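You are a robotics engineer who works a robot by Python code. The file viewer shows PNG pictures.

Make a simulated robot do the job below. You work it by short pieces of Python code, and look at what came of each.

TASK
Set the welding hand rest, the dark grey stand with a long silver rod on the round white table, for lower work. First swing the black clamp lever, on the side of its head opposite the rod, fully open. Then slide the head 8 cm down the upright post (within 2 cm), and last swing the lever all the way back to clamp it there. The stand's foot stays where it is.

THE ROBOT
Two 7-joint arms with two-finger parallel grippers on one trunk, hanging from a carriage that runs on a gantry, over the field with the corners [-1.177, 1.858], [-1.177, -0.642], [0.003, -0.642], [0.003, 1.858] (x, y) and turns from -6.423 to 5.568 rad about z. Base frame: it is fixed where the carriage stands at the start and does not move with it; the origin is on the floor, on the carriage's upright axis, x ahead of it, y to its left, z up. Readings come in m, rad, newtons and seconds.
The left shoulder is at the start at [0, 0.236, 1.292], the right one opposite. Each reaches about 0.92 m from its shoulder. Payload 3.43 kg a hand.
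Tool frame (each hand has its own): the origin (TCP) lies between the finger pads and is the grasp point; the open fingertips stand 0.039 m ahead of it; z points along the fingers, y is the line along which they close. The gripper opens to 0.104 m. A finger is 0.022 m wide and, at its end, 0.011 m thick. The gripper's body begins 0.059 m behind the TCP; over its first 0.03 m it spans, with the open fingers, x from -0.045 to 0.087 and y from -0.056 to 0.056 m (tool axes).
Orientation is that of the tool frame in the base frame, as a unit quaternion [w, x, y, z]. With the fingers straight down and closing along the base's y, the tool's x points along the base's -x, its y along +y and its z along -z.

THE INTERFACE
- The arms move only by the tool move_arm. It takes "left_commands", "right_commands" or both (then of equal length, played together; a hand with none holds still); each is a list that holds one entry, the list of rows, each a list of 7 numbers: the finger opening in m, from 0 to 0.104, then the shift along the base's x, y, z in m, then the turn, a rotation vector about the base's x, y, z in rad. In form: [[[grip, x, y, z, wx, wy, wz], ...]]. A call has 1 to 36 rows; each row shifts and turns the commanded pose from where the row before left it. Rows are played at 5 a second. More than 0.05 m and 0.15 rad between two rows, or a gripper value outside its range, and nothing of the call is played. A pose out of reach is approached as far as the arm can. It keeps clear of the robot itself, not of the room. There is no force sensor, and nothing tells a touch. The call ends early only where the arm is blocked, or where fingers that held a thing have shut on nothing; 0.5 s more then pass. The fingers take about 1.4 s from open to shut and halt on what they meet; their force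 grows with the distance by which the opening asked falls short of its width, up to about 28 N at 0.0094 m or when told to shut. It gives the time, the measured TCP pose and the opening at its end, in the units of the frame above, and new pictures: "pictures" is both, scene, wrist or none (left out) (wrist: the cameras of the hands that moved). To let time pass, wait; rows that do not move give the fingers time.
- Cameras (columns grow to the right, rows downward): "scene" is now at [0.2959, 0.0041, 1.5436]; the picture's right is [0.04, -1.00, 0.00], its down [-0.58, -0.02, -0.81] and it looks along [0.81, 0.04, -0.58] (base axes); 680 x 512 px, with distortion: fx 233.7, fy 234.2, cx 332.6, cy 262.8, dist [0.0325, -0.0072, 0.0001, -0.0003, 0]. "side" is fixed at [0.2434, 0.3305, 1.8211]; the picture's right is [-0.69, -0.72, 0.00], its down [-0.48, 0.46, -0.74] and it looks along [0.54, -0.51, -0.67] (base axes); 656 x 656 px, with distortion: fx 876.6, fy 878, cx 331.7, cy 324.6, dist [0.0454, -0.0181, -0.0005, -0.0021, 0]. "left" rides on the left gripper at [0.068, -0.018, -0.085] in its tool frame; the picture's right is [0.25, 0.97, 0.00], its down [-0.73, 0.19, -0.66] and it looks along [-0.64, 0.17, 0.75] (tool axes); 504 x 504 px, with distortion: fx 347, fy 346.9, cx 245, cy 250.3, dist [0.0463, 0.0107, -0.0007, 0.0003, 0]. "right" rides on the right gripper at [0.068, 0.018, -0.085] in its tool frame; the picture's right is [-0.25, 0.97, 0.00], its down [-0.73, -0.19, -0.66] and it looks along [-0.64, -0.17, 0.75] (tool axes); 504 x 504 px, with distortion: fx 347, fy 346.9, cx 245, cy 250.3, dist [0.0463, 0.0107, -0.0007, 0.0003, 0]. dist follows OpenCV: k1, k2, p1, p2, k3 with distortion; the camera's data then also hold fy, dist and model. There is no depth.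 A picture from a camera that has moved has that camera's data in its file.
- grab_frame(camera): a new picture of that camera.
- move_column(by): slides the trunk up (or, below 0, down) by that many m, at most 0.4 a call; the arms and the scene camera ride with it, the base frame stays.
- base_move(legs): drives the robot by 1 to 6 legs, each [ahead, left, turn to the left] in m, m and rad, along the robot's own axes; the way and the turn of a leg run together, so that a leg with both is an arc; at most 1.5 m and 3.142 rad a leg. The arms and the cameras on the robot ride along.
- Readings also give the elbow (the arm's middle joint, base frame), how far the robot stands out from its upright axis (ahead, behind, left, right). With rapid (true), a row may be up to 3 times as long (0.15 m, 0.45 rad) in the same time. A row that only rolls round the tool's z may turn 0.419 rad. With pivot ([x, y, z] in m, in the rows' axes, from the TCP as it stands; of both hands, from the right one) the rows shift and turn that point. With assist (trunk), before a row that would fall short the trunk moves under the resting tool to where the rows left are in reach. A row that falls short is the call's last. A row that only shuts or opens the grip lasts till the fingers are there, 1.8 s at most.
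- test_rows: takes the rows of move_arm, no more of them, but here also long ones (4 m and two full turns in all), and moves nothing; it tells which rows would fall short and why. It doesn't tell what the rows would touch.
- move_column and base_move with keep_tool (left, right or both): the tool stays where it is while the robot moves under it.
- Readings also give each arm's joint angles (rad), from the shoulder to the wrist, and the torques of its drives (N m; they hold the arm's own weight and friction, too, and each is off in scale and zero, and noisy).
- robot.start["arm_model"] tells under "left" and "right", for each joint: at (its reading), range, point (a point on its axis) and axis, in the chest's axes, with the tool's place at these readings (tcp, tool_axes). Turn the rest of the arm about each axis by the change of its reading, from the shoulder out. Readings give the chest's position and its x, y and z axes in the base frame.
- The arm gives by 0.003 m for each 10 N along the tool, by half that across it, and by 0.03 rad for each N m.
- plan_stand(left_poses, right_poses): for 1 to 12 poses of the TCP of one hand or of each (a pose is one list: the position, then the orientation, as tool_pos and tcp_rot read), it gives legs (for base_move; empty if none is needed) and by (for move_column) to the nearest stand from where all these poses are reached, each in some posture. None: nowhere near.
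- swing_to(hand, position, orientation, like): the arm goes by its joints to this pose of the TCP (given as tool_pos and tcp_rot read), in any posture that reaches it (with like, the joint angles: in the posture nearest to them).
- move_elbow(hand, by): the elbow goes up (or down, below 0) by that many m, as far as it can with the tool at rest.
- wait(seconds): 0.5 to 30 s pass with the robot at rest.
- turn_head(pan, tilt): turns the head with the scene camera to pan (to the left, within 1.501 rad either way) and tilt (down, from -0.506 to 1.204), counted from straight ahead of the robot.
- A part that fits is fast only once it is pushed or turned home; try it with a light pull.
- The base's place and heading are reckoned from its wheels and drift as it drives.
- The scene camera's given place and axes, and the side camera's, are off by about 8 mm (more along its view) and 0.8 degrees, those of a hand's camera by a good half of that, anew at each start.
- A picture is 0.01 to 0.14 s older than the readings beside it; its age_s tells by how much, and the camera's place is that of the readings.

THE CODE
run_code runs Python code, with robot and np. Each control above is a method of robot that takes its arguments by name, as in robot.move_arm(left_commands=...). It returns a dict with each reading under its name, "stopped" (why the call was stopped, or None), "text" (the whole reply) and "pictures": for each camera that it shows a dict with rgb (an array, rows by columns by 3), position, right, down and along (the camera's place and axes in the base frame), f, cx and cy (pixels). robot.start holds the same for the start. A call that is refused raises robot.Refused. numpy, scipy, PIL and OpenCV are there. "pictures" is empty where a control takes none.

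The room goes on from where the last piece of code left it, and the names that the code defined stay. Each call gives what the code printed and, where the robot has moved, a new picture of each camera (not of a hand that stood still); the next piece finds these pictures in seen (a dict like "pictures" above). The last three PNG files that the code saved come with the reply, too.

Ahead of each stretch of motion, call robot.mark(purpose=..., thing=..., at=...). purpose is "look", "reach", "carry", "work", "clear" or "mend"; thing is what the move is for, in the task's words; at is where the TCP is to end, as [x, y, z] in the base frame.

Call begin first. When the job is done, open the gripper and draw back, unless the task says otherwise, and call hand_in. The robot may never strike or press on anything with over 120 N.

Request:
begin()

```text
The code runs in /workdir/runs/start0.
time: 0.0
left_tool_pos: [0.5132, 0.1829, 1.0006]
left_tcp_rot: [0.0, 0.001, 1.0, 0.001]
left_gripper_width: 0.1038
left_joint angles: [-0.103, 0.073, 0.902, 1.086, 1.847, 2.861, 1.95]
left_joint torques: [0.35, 24.58, 20.11, 5.54, 0.14, -0.12, 0.01]
left_elbow: [0.1649, 0.2196, 1.071]
right_tool_pos: [0.4994, -0.2422, 1.0008]
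right_tcp_rot: [0.0, -0.001, 1.0, 0.0]
right_gripper_width: 0.104
right_joint angles: [0.014, -0.03, 1.005, 1.084, 1.847, 2.861, 1.833]
right_joint torques: [1.43, 14.6, 17.11, 9.97, 0.26, 0.27, -0.02]
right_elbow: [0.1481, -0.2392, 1.0725]
trunk travel left (down, up): [-0.305, 0.335]
robot x, y, heading: [0.0007, -0.0007, 0.002]
stands out: [0.574, 0.094, 0.314, 0.309]
chest position: [0.0005, 0.0001, 1.2918]
chest axes: [[1.0, 0.0, 0.0], [0.0, 1.0, 0.0], [0.0, 0.0, 1.0]]
head pan, tilt: [0.044, 0.62]
at 0 s; pictures: scene, right, left, side
```

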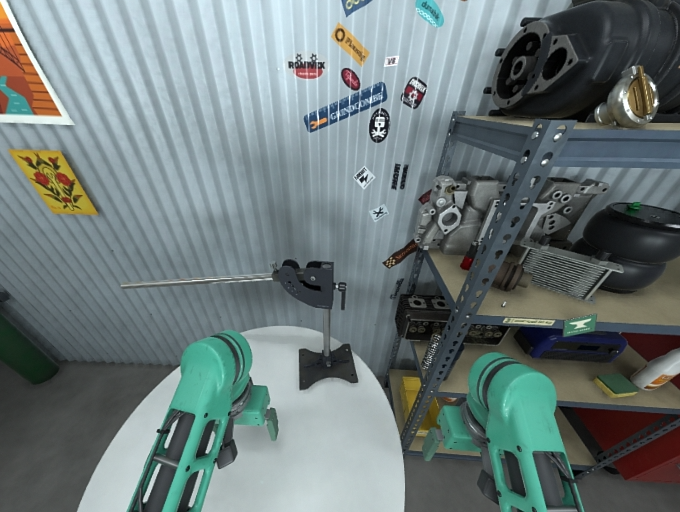

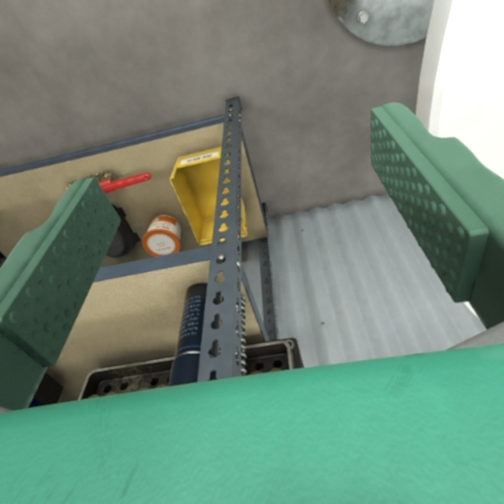

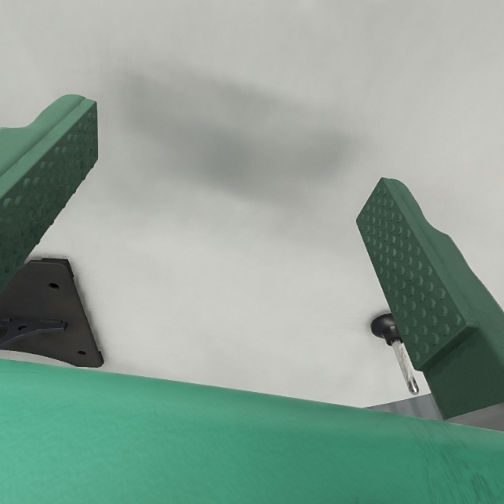

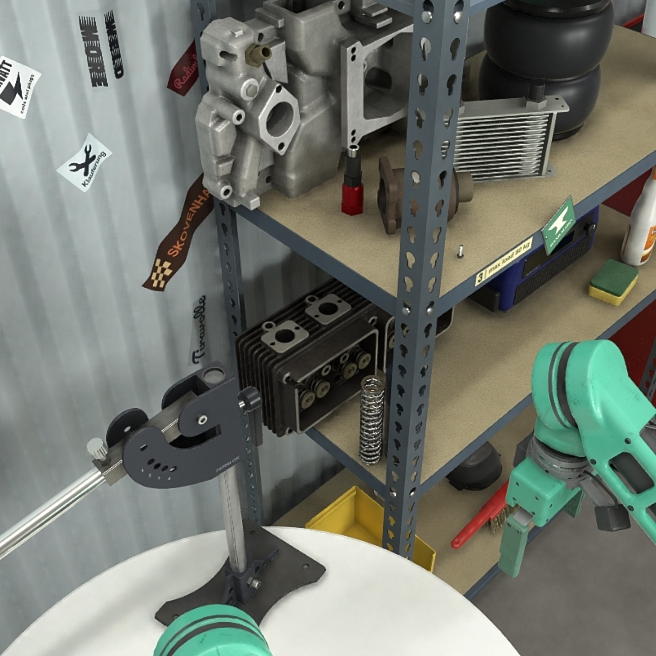

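```python
from PIL import Image
import cv2, json
print(robot.start.keys())
P=robot.start['pictures']
for k,v in P.items():
    print(k,{a:(b if a!='rgb' else b.shape) for a,b in v.items()})
def crop(pic,box,s,name):
    im=Image.fromarray(pic['rgb'] if isinstance(pic,dict) else pic).crop(box)
    im=im.resize((im.width*s,im.height*s),Image.BICUBIC); im.save(name)
crop(P['scene'],(260,240,380,400),7,'a.png')
crop(P['side'],(70,340,340,640),4,'b.png')
print(json.dumps(robot.start['arm_model'],default=lambda x:np.array(x).tolist()))
```

```text
dict_keys(['stopped', 'text', 'time', 'left_tool_pos', 'left_tcp_rot', 'left_gripper_width', 'left_joint angles', 'left_joint torques', 'left_elbow', 'right_tool_pos', 'right_tcp_rot', 'right_gripper_width', 'right_joint angles', 'right_joint torques', 'right_elbow', 'trunk travel left (down, up)', 'robot x, y, heading', 'stands out', 'chest position', 'chest axes', 'head pan, tilt', 'pictures', 'arm_model'])
scene {'position': array([0.2959, 0.0041, 1.5436]), 'right': array([ 0.043 , -0.9991,  0.    ]), 'down': array([-0.5799, -0.0249, -0.8143]), 'along': array([ 0.8135,  0.035 , -0.5805]), 'f': 233.7, 'cx': 332.6, 'cy': 262.8, 'fy': 234.2, 'dist': array([ 0.0325, -0.0072,  0.0001, -0.0003,  0.    ]), 'model': 'radial', 'age_s': 0.122, 'rgb': (512, 680, 3)}
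right {'position': array([ 0.4315, -0.2258,  1.0832]), 'right': array([ 0.2542,  0.9672, -0.002 ]), 'down': array([ 0.729 , -0.1902,  0.6575]), 'along': array([ 0.6356, -0.1687, -0.7534]), 'f': 347.0, 'cx': 245.0, 'cy': 250.3, 'fy': 346.9, 'dist': array([ 0.0463,  0.0107, -0.0007,  0.0003,  0.    ]), 'model': 'radial', 'age_s': 0.117, 'rgb': (504, 504, 3)}
left {'position': array([0.4471, 0.1649, 1.0851]), 'right': array([-0.2526,  0.9675,  0.0012]), 'down': array([0.73  , 0.1898, 0.6566]), 'along': array([ 0.635 ,  0.1668, -0.7543]), 'f': 347.0, 'cx': 245.0, 'cy': 250.3, 'fy': 346.9, 'dist': array([ 0.0463,  0.0107, -0.0007,  0.0003,  0.    ]), 'model': 'radial', 'age_s': 0.12, 'rgb': (504, 504, 3)}
side {'position': array([0.2434, 0.3305, 1.8211]), 'right': array([-0.6893, -0.7245,  0.    ]), 'down': array([-0.4845,  0.461 , -0.7435]), 'along': array([ 0.5386, -0.5125, -0.6688]), 'f': 876.6, 'cx': 331.7, 'cy': 324.6, 'fy': 878.0, 'dist': array([ 0.0454, -0.0181, -0.0005, -0.0021,  0.    ]), 'model': 'radial', 'age_s': 0.098, 'rgb': (656, 656, 3)}
{"left": {"at": [-0.10245, 0.07313, 0.90181, 1.08542, 1.84691, 2.8599, 1.94936], "range": [[-1.8675, 1.8675], [-1.15192, 2.16421], [-0.45379, 1.65806], [0.03491, 2.56563], [-2.86234, 2.86234], [-2.86234, 2.86234], [-3.00197, 3.00197]], "point": [[0.0, 0.2359, 0.1028], [0.0, 0.2359, 0.0], [0.0117, 0.2347, -0.1612], [0.1658, 0.2189, -0.221], [0.2892, 0.2062, -0.1974], [0.514, 0.183, -0.077], [0.514, 0.183, -0.147]], "axis": [[0.0, 0.0, 1.0], [-0.1023, -0.9948, 0.0], [-0.1023, -0.9948, 0.0], [-0.1023, -0.9948, 0.0], [-0.878, 0.0903, -0.4701], [-0.8046, 0.3201, 0.5001], [0.0, 0.0, 1.0]], "slides": [false, false, false, false, false, false, false], "tcp": [0.514, 0.183, -0.2915], "tool_axes": [[-1.0, 0.0001, 0.0], [0.0001, 1.0, 0.0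], [0.0, 0.0, -1.0]]}, "right": {"at": [0.01484, -0.0295, 1.00601, 1.08402, 1.84708, 2.86007, 1.83225], "range": [[-1.8675, 1.8675], [-1.15192, 2.16421], [-0.45379, 1.65806], [0.03491, 2.56563], [-2.86234, 2.86234], [-2.86234, 2.86234], [-3.00197, 3.00197]], "point": [[0.0, -0.2359, 0.1028], [0.0, -0.2359, 0.0], [-0.0048, -0.2358, -0.1616], [0.1502, -0.2381, -0.2211], [0.2742, -0.24, -0.1975], [0.5002, -0.2433, -0.077], [0.5002, -0.2433, -0.147]], "axis": [[0.0, 0.0, -1.0], [-0.0148, -0.9999, 0.0], [-0.0148, -0.9999, 0.0], [-0.0148, -0.9999, 0.0], [0.8824, -0.0131, 0.4704], [0.8367, 0.2239, -0.4999], [0.0003, 0.0001, -1.0]], "slides": [false, false, false, false, false, false, false], "tcp": [0.5002, -0.2433, -0.2915], "tool_axes": [[-1.0, 0.0001, -0.0003], [0.0001, 1.0, 0.0001], [0.0003, 0.0001, -1.0]]}}
at 0 s; pictures: a.png, b.png
```

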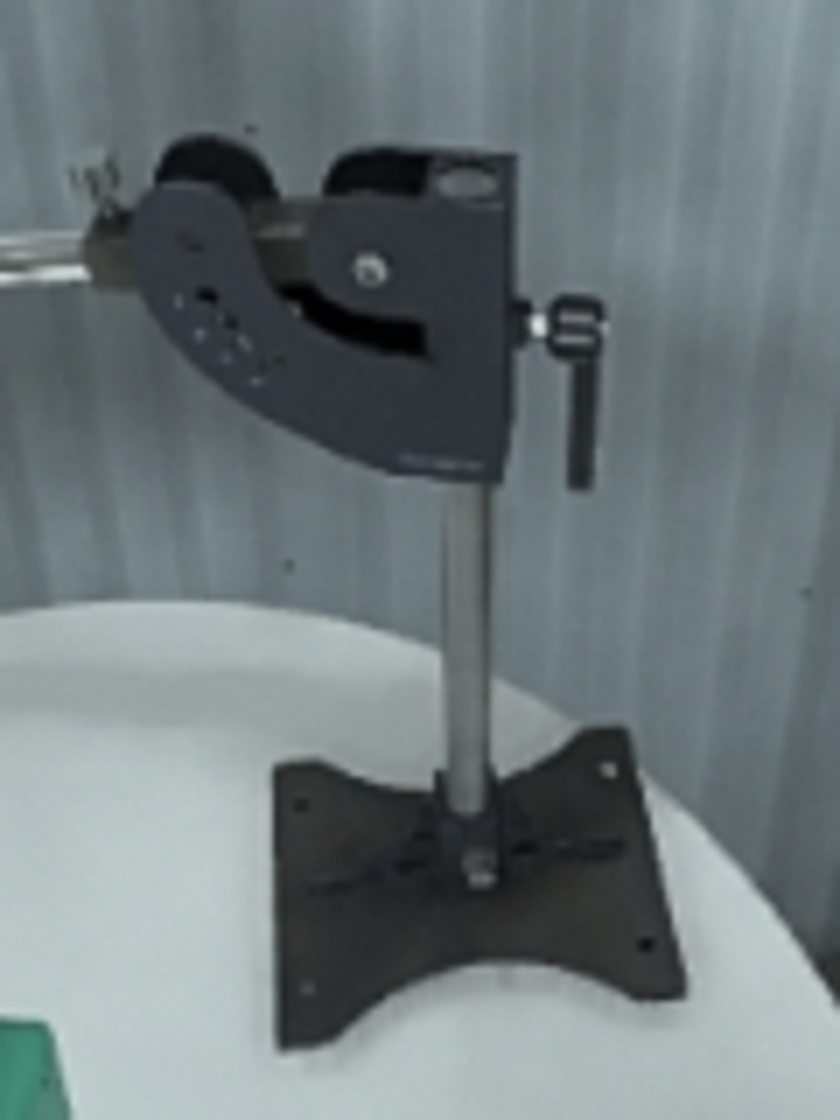

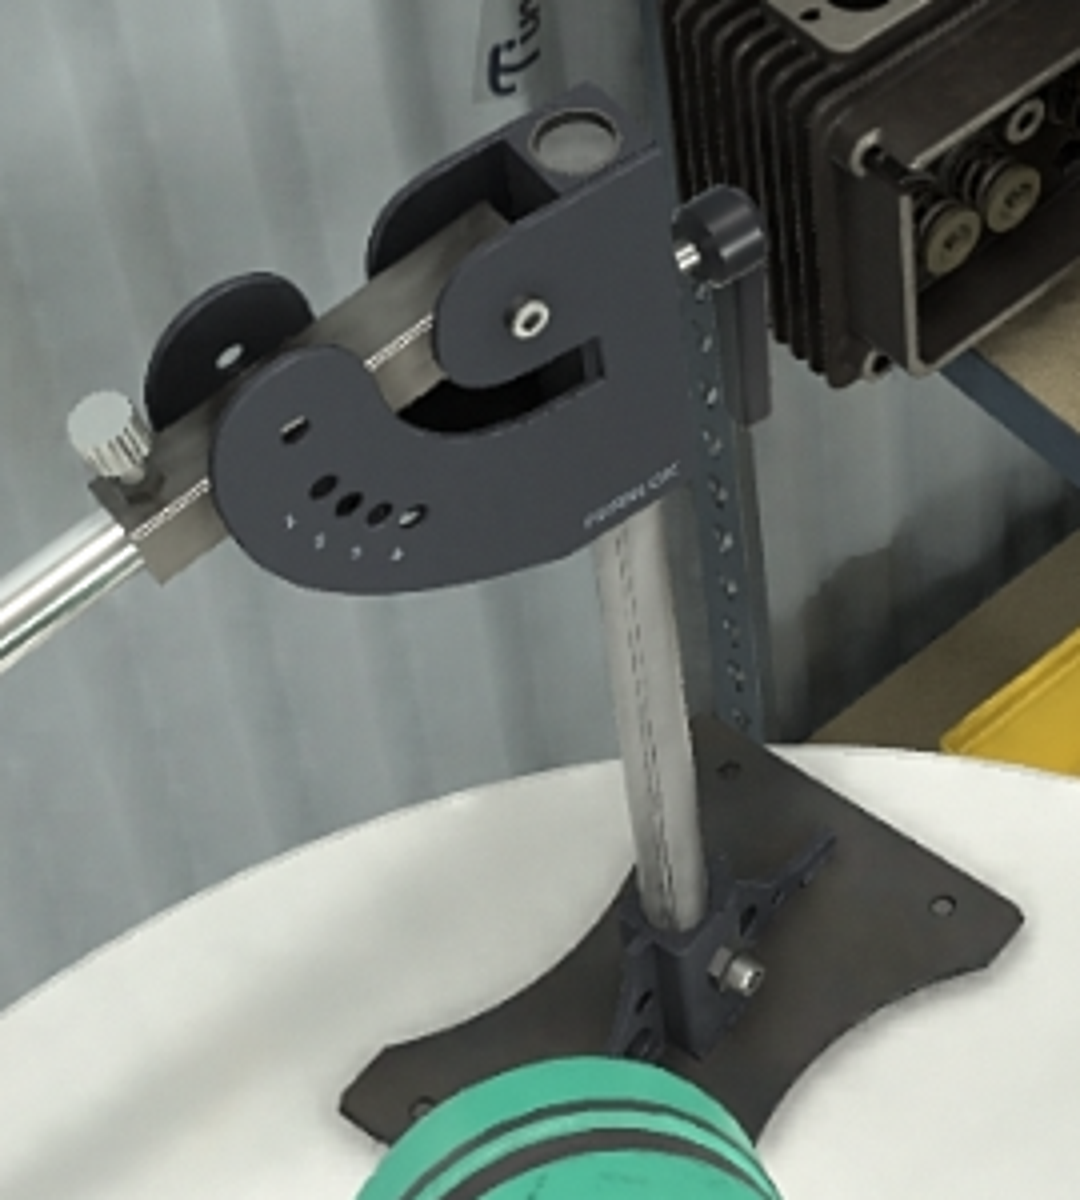

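```python
np.set_printoptions(precision=4,suppress=True)
from scipy.spatial.transform import Rotation as Rot
def Kof(p): return np.array([[p['f'],0,p['cx']],[0,p.get('fy',p['f']),p['cy']],[0,0,1.]])
def Rof(p): return np.stack([p['right'],p['down'],p['along']],1)
def ray(p,uv):
    n=cv2.undistortPoints(np.array([[uv]],float),Kof(p),np.array(p['dist']))[0,0]
    d=Rof(p)@np.array([n[0],n[1],1]); return np.array(p['position']),d/np.linalg.norm(d)
def proj(p,X):
    X=np.atleast_2d(X); Xc=(X-p['position'])@Rof(p)
    return cv2.projectPoints(Xc,np.zeros(3),np.zeros(3),Kof(p),np.array(p['dist']))[0][:,0]
def tri(rs):
    A=np.zeros((3,3));b=np.zeros(3)
    for o,d in rs:
        M=np.eye(3)-np.outer(d,d);A+=M;b+=M@o
    X=np.linalg.solve(A,b)
    return X,[np.linalg.norm(np.cross(X-o,d)) for o,d in rs]
def uz(uv,off,s): return ((uv[0]+.5)/s-.5+off[0],(uv[1]+.5)/s-.5+off[1])
C={'posttop':((466,183),(574,143)),'bolt':((370,269),(531,319)),'tip':((580,488),(752,420)),'hub':((577,326),(722,235)),
'hNR':((646,944),(943,905)),'hFR':((608,769),(729,768)),'hFL':((301,805),(421,1106)),'fbolt':((481,876),(748,978)),'thumb':((95,168),(102,420)),
'cornerNR':((687,995),(1024,917)),'h1':((190,238),(293,429)),'topNR':((517,207),(662,155))}
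for k,(a,b) in C.items():
    print(k,*tri([ray(P['scene'],uz(a,(260,240),7)),ray(P['side'],uz(b,(70,340),4))]))
# average frames for lower noise
def avg(cam,n=6):
    fr=[robot.grab_frame(camera=cam) for i in range(n)]
    p=dict(fr[-1]['pictures'][cam]); p['rgb']=np.mean([f['pictures'][cam]['rgb'].astype(float) for f in fr],0).round().astype(np.uint8); return p
def gam(p,g=0.6): 
    a=p['rgb'] if isinstance(p,dict) else p
    return (255*(a/255.)**g).astype(np.uint8)
crop(gam(P['side']),(190,350,290,470),9,'b.png')
crop(gam(P['scene']),(305,250,360,320),15,'a.png')
```

```text
posttop [0.7119 0.0304 1.2521] [np.float64(0.012261174860502468), np.float64(0.012261174860502473)]
bolt [0.6913 0.0594 1.2333] [np.float64(0.011795310582424147), np.float64(0.011795310582424072)]
tip [ 0.7025 -0.0076  1.1319] [np.float64(0.013943640915403573), np.float64(0.01394364091540377)]
hub [ 0.7071 -0.0051  1.1995] [np.float64(0.01246877408392456), np.float64(0.012468774083924454)]
hNR [ 0.6618 -0.0368  0.9266] [np.float64(0.017107548681559715), np.float64(0.01710754868155983)]
hFR [ 0.7455 -0.024   0.9172] [np.float64(0.017768475280354423), np.float64(0.017768475280354343)]
hFL [0.7175 0.108  0.9227] [np.float64(0.016389793487954534), np.float64(0.016389793487954874)]
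fbolt [0.6701 0.0283 0.9531] [np.float64(0.01616572343438553), np.float64(0.01616572343438542)]
thumb [0.7168 0.1485 1.2503] [np.float64(0.011762206171334638), np.float64(0.01176220617133454)]
cornerNR [ 0.643  -0.0518  0.9259] [np.float64(0.01712114540332572), np.float64(0.017121145403325412)]
h1 [0.6981 0.1162 1.2376] [np.float64(0.011347798024758802), np.float64(0.011347798024758929)]
topNR [0.7004 0.015  1.2493] [np.float64(0.009924580885298054), np.float64(0.009924580885298203)]
at 0 s; pictures: b.png, a.png
```

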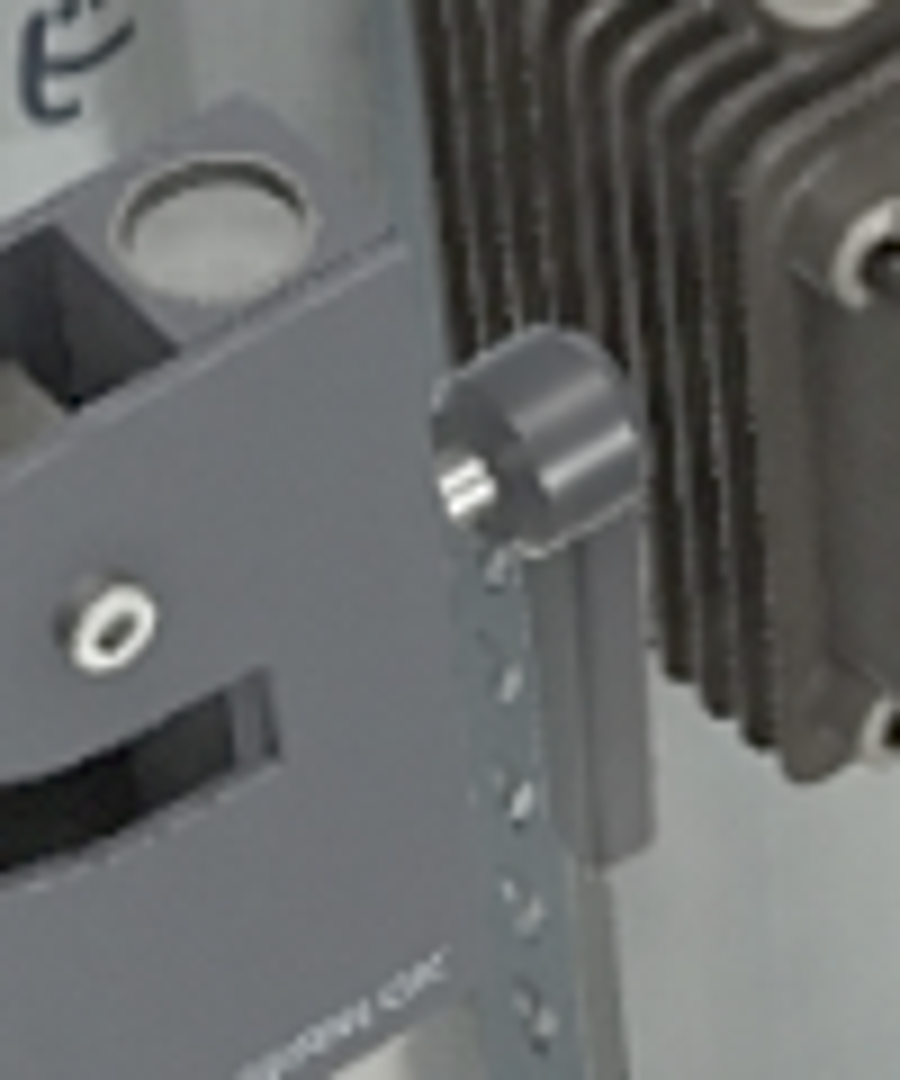

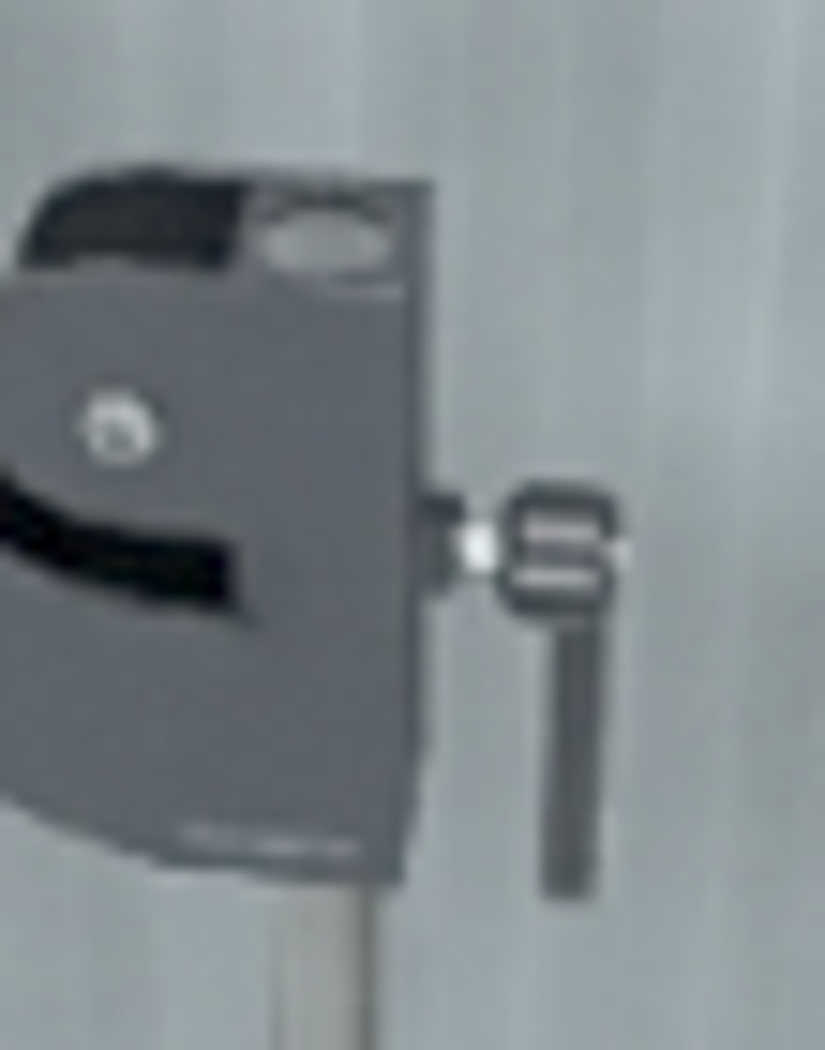

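```python
from PIL import ImageDraw
S=robot.start
def Rq(q): return Rot.from_quat([q[1],q[2],q[3],q[0]]).as_matrix()
def qR(R): 
    q=Rot.from_matrix(R).as_quat(); return [q[3],q[0],q[1],q[2]]
A0={c:avg(c) for c in ['scene','side','left','right']}
def tips(st,h):
    R=Rq(st[h+'_tcp_rot']);p=np.array(st[h+'_tool_pos']);w=st[h+'_gripper_width']/2
    return np.array([p+R@np.array([sx*.011,sy*(w+t),.039]) for sy in(-1,1) for sx,t in((-1,0),(1,0),(1,.011),(-1,.011))])
def cropd(pic,box,s,name,pts=None,g=0.8,lines=None):
    im=Image.fromarray(gam(pic,g)).crop(box); im=im.resize((im.width*s,im.height*s),Image.BICUBIC); d=ImageDraw.Draw(im)
    f=lambda uv:((uv[0]-box[0]+.5)*s-.5,(uv[1]-box[1]+.5)*s-.5)
    if pts is not None:
        for uv in proj(pic,np.array(pts)):
            x,y=f(uv); d.ellipse([x-3,y-3,x+3,y+3],outline='red')
    if lines is not None:
        for L in lines:
            d.line([f(uv) for uv in proj(pic,np.array(L))],fill='yellow',width=1)
    im.save(name)
cropd(A0['side'],(480,470,600,590),8,'a.png',tips(S,'right'))
cropd(A0['scene'],(410,395,490,475),12,'b.png',tips(S,'right'))
cropd(A0['scene'],(220,375,300,455),12,'c.png',tips(S,'left'))
```

```text
at 0 s; pictures: a.png, b.png, c.png
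```

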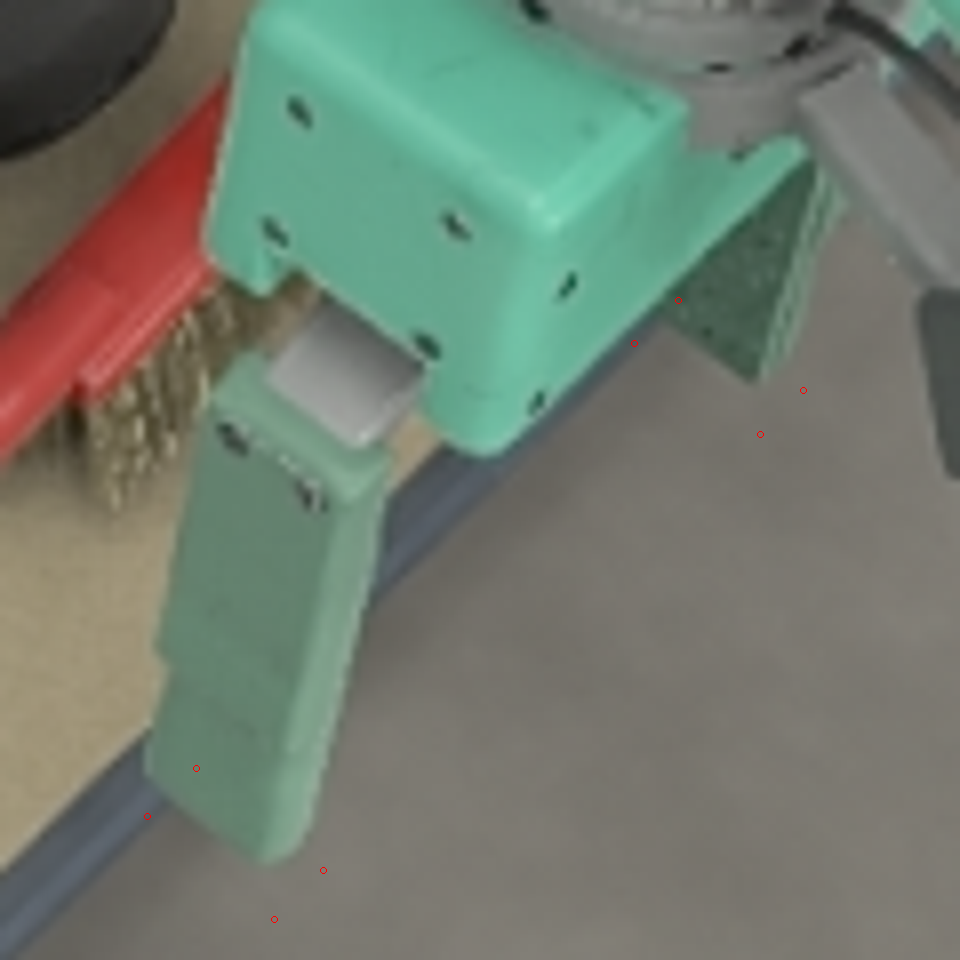

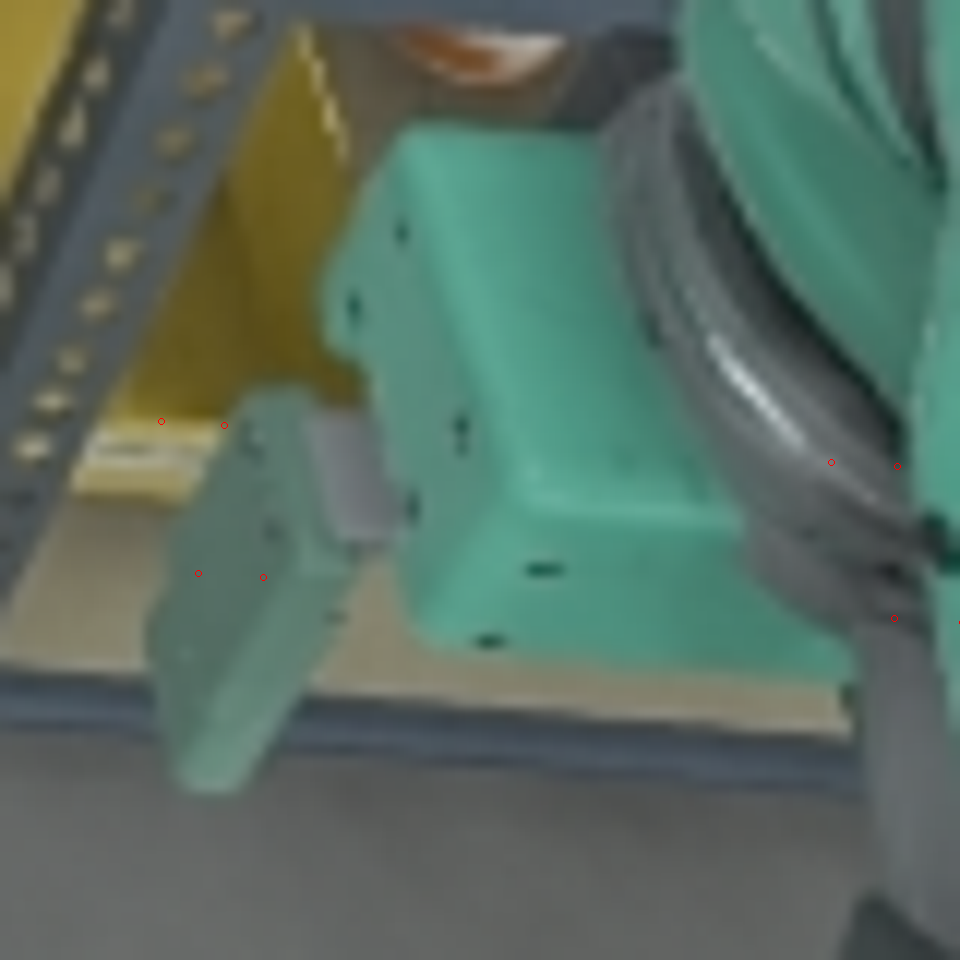

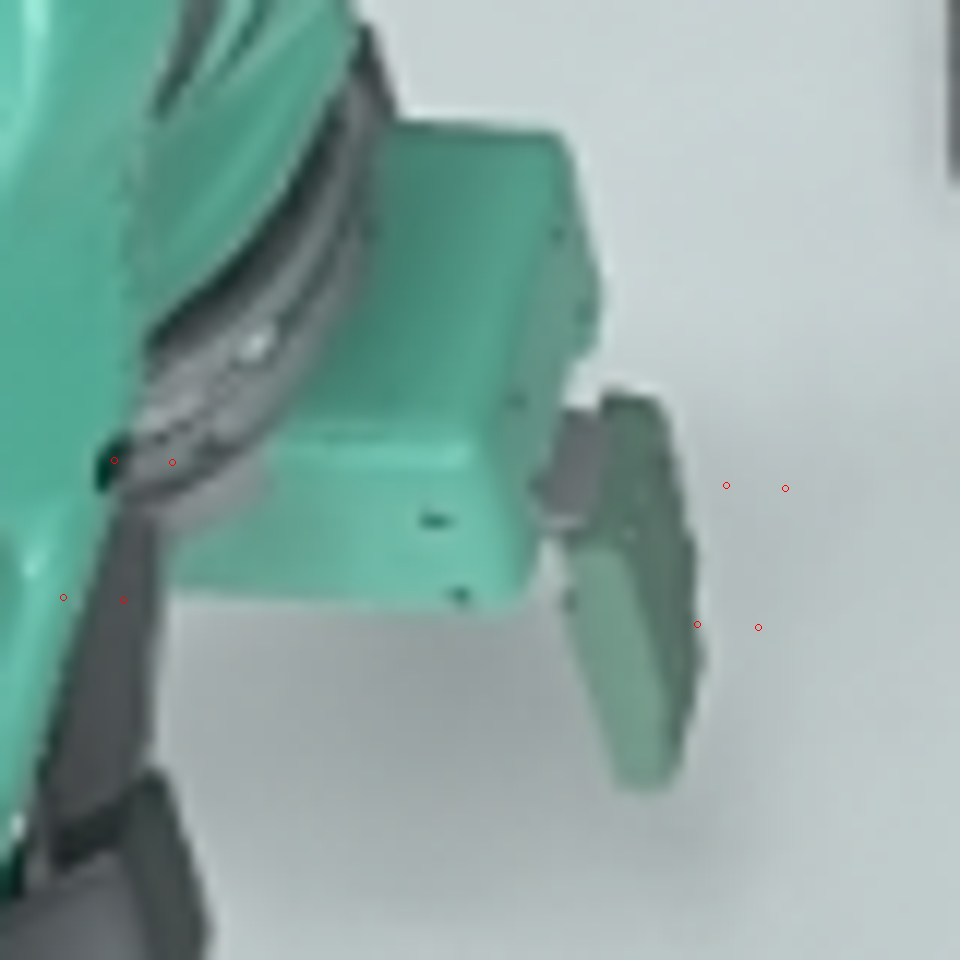

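```python
cropd(A0['scene'],(340,150,520,330),6,'a.png')
cropd(A0['scene'],(480,220,680,420),5,'b.png')
cropd(A0['side'],(0,0,656,656),2,'c.png')
```

```text
at 0 s; pictures: a.png, b.png, c.png
```

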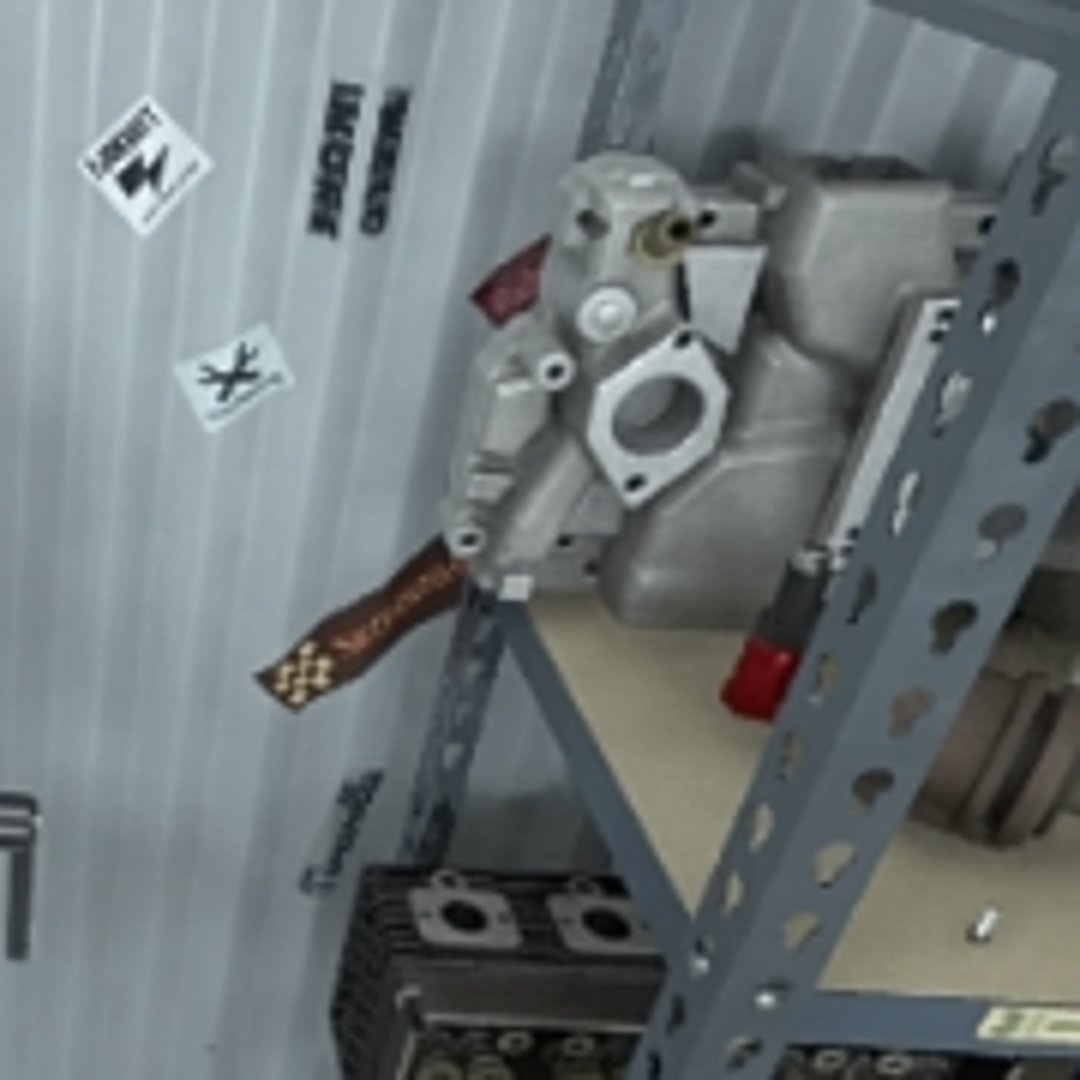

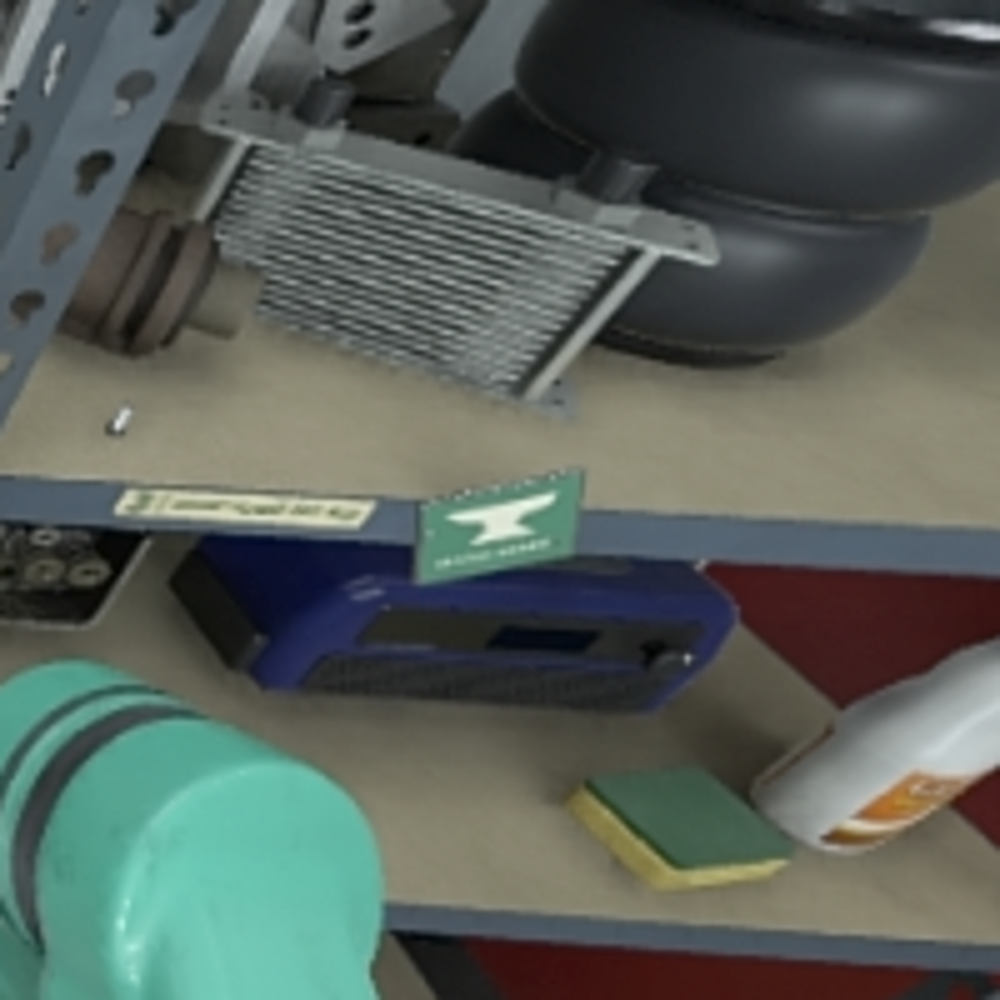

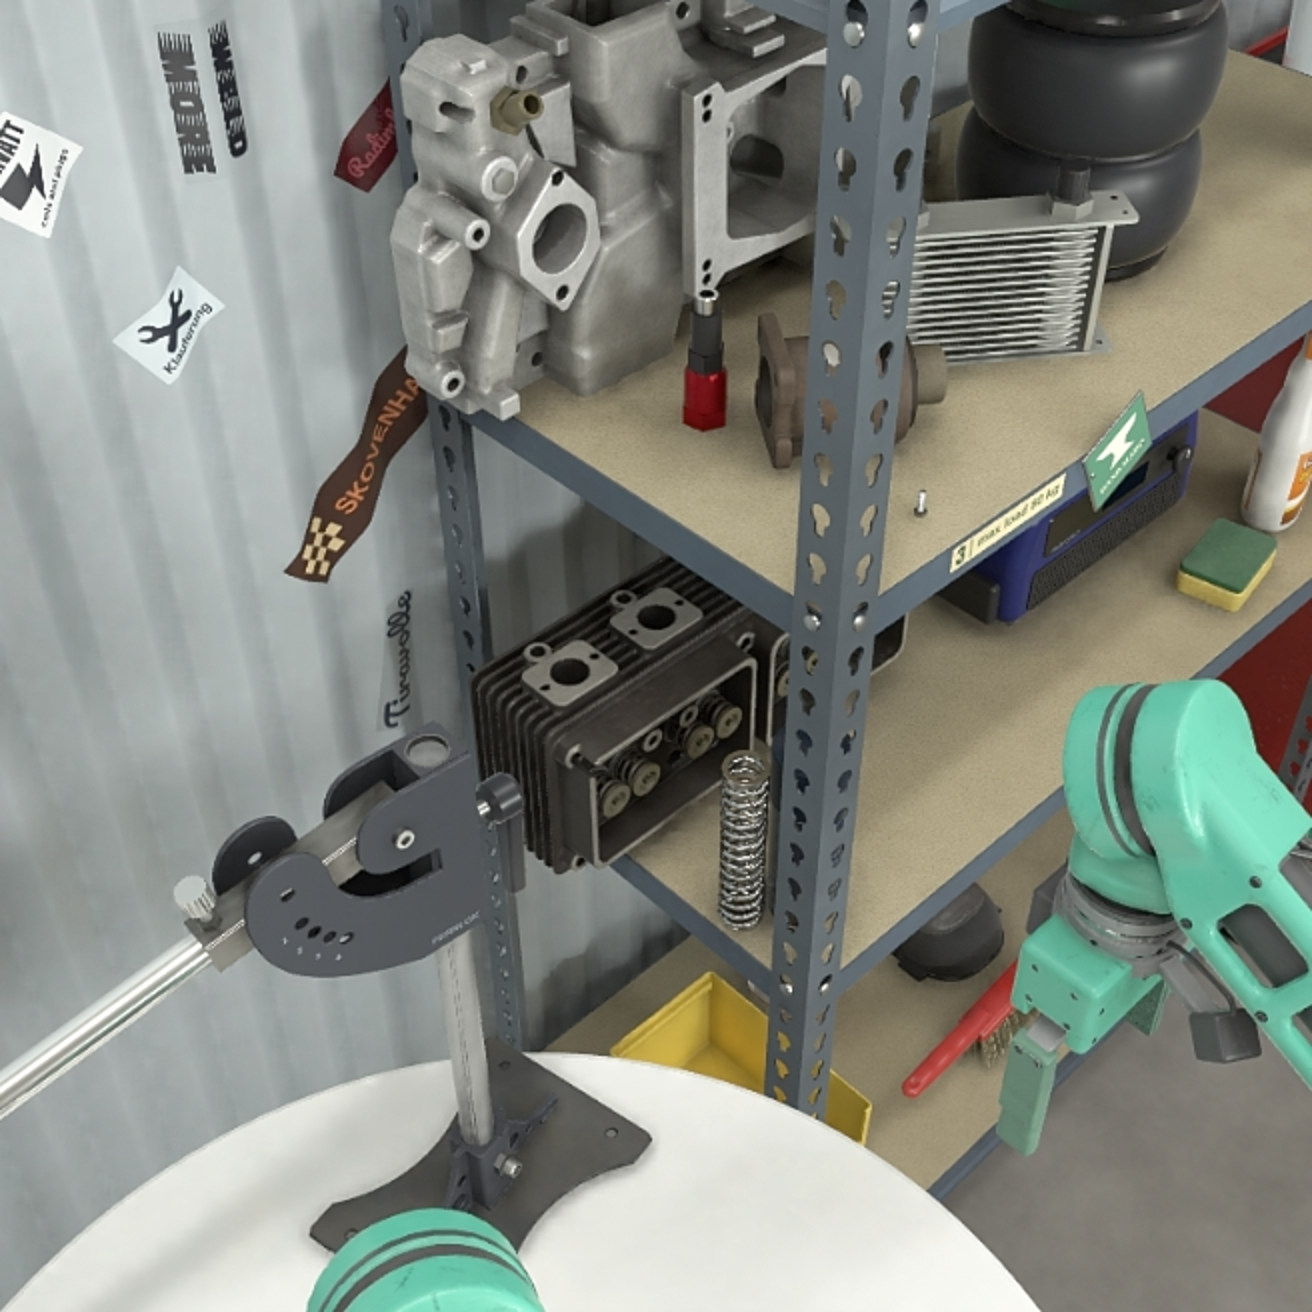

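```python
cropd(A0['left'],(0,0,504,504),2,'a.png',tips(S,'left'))
cropd(A0['right'],(0,0,504,504),2,'b.png',tips(S,'right'))
cropd(A0['left'],(0,240,130,380),7,'c.png')
```

```text
at 0 s; pictures: a.png, b.png, c.png
```

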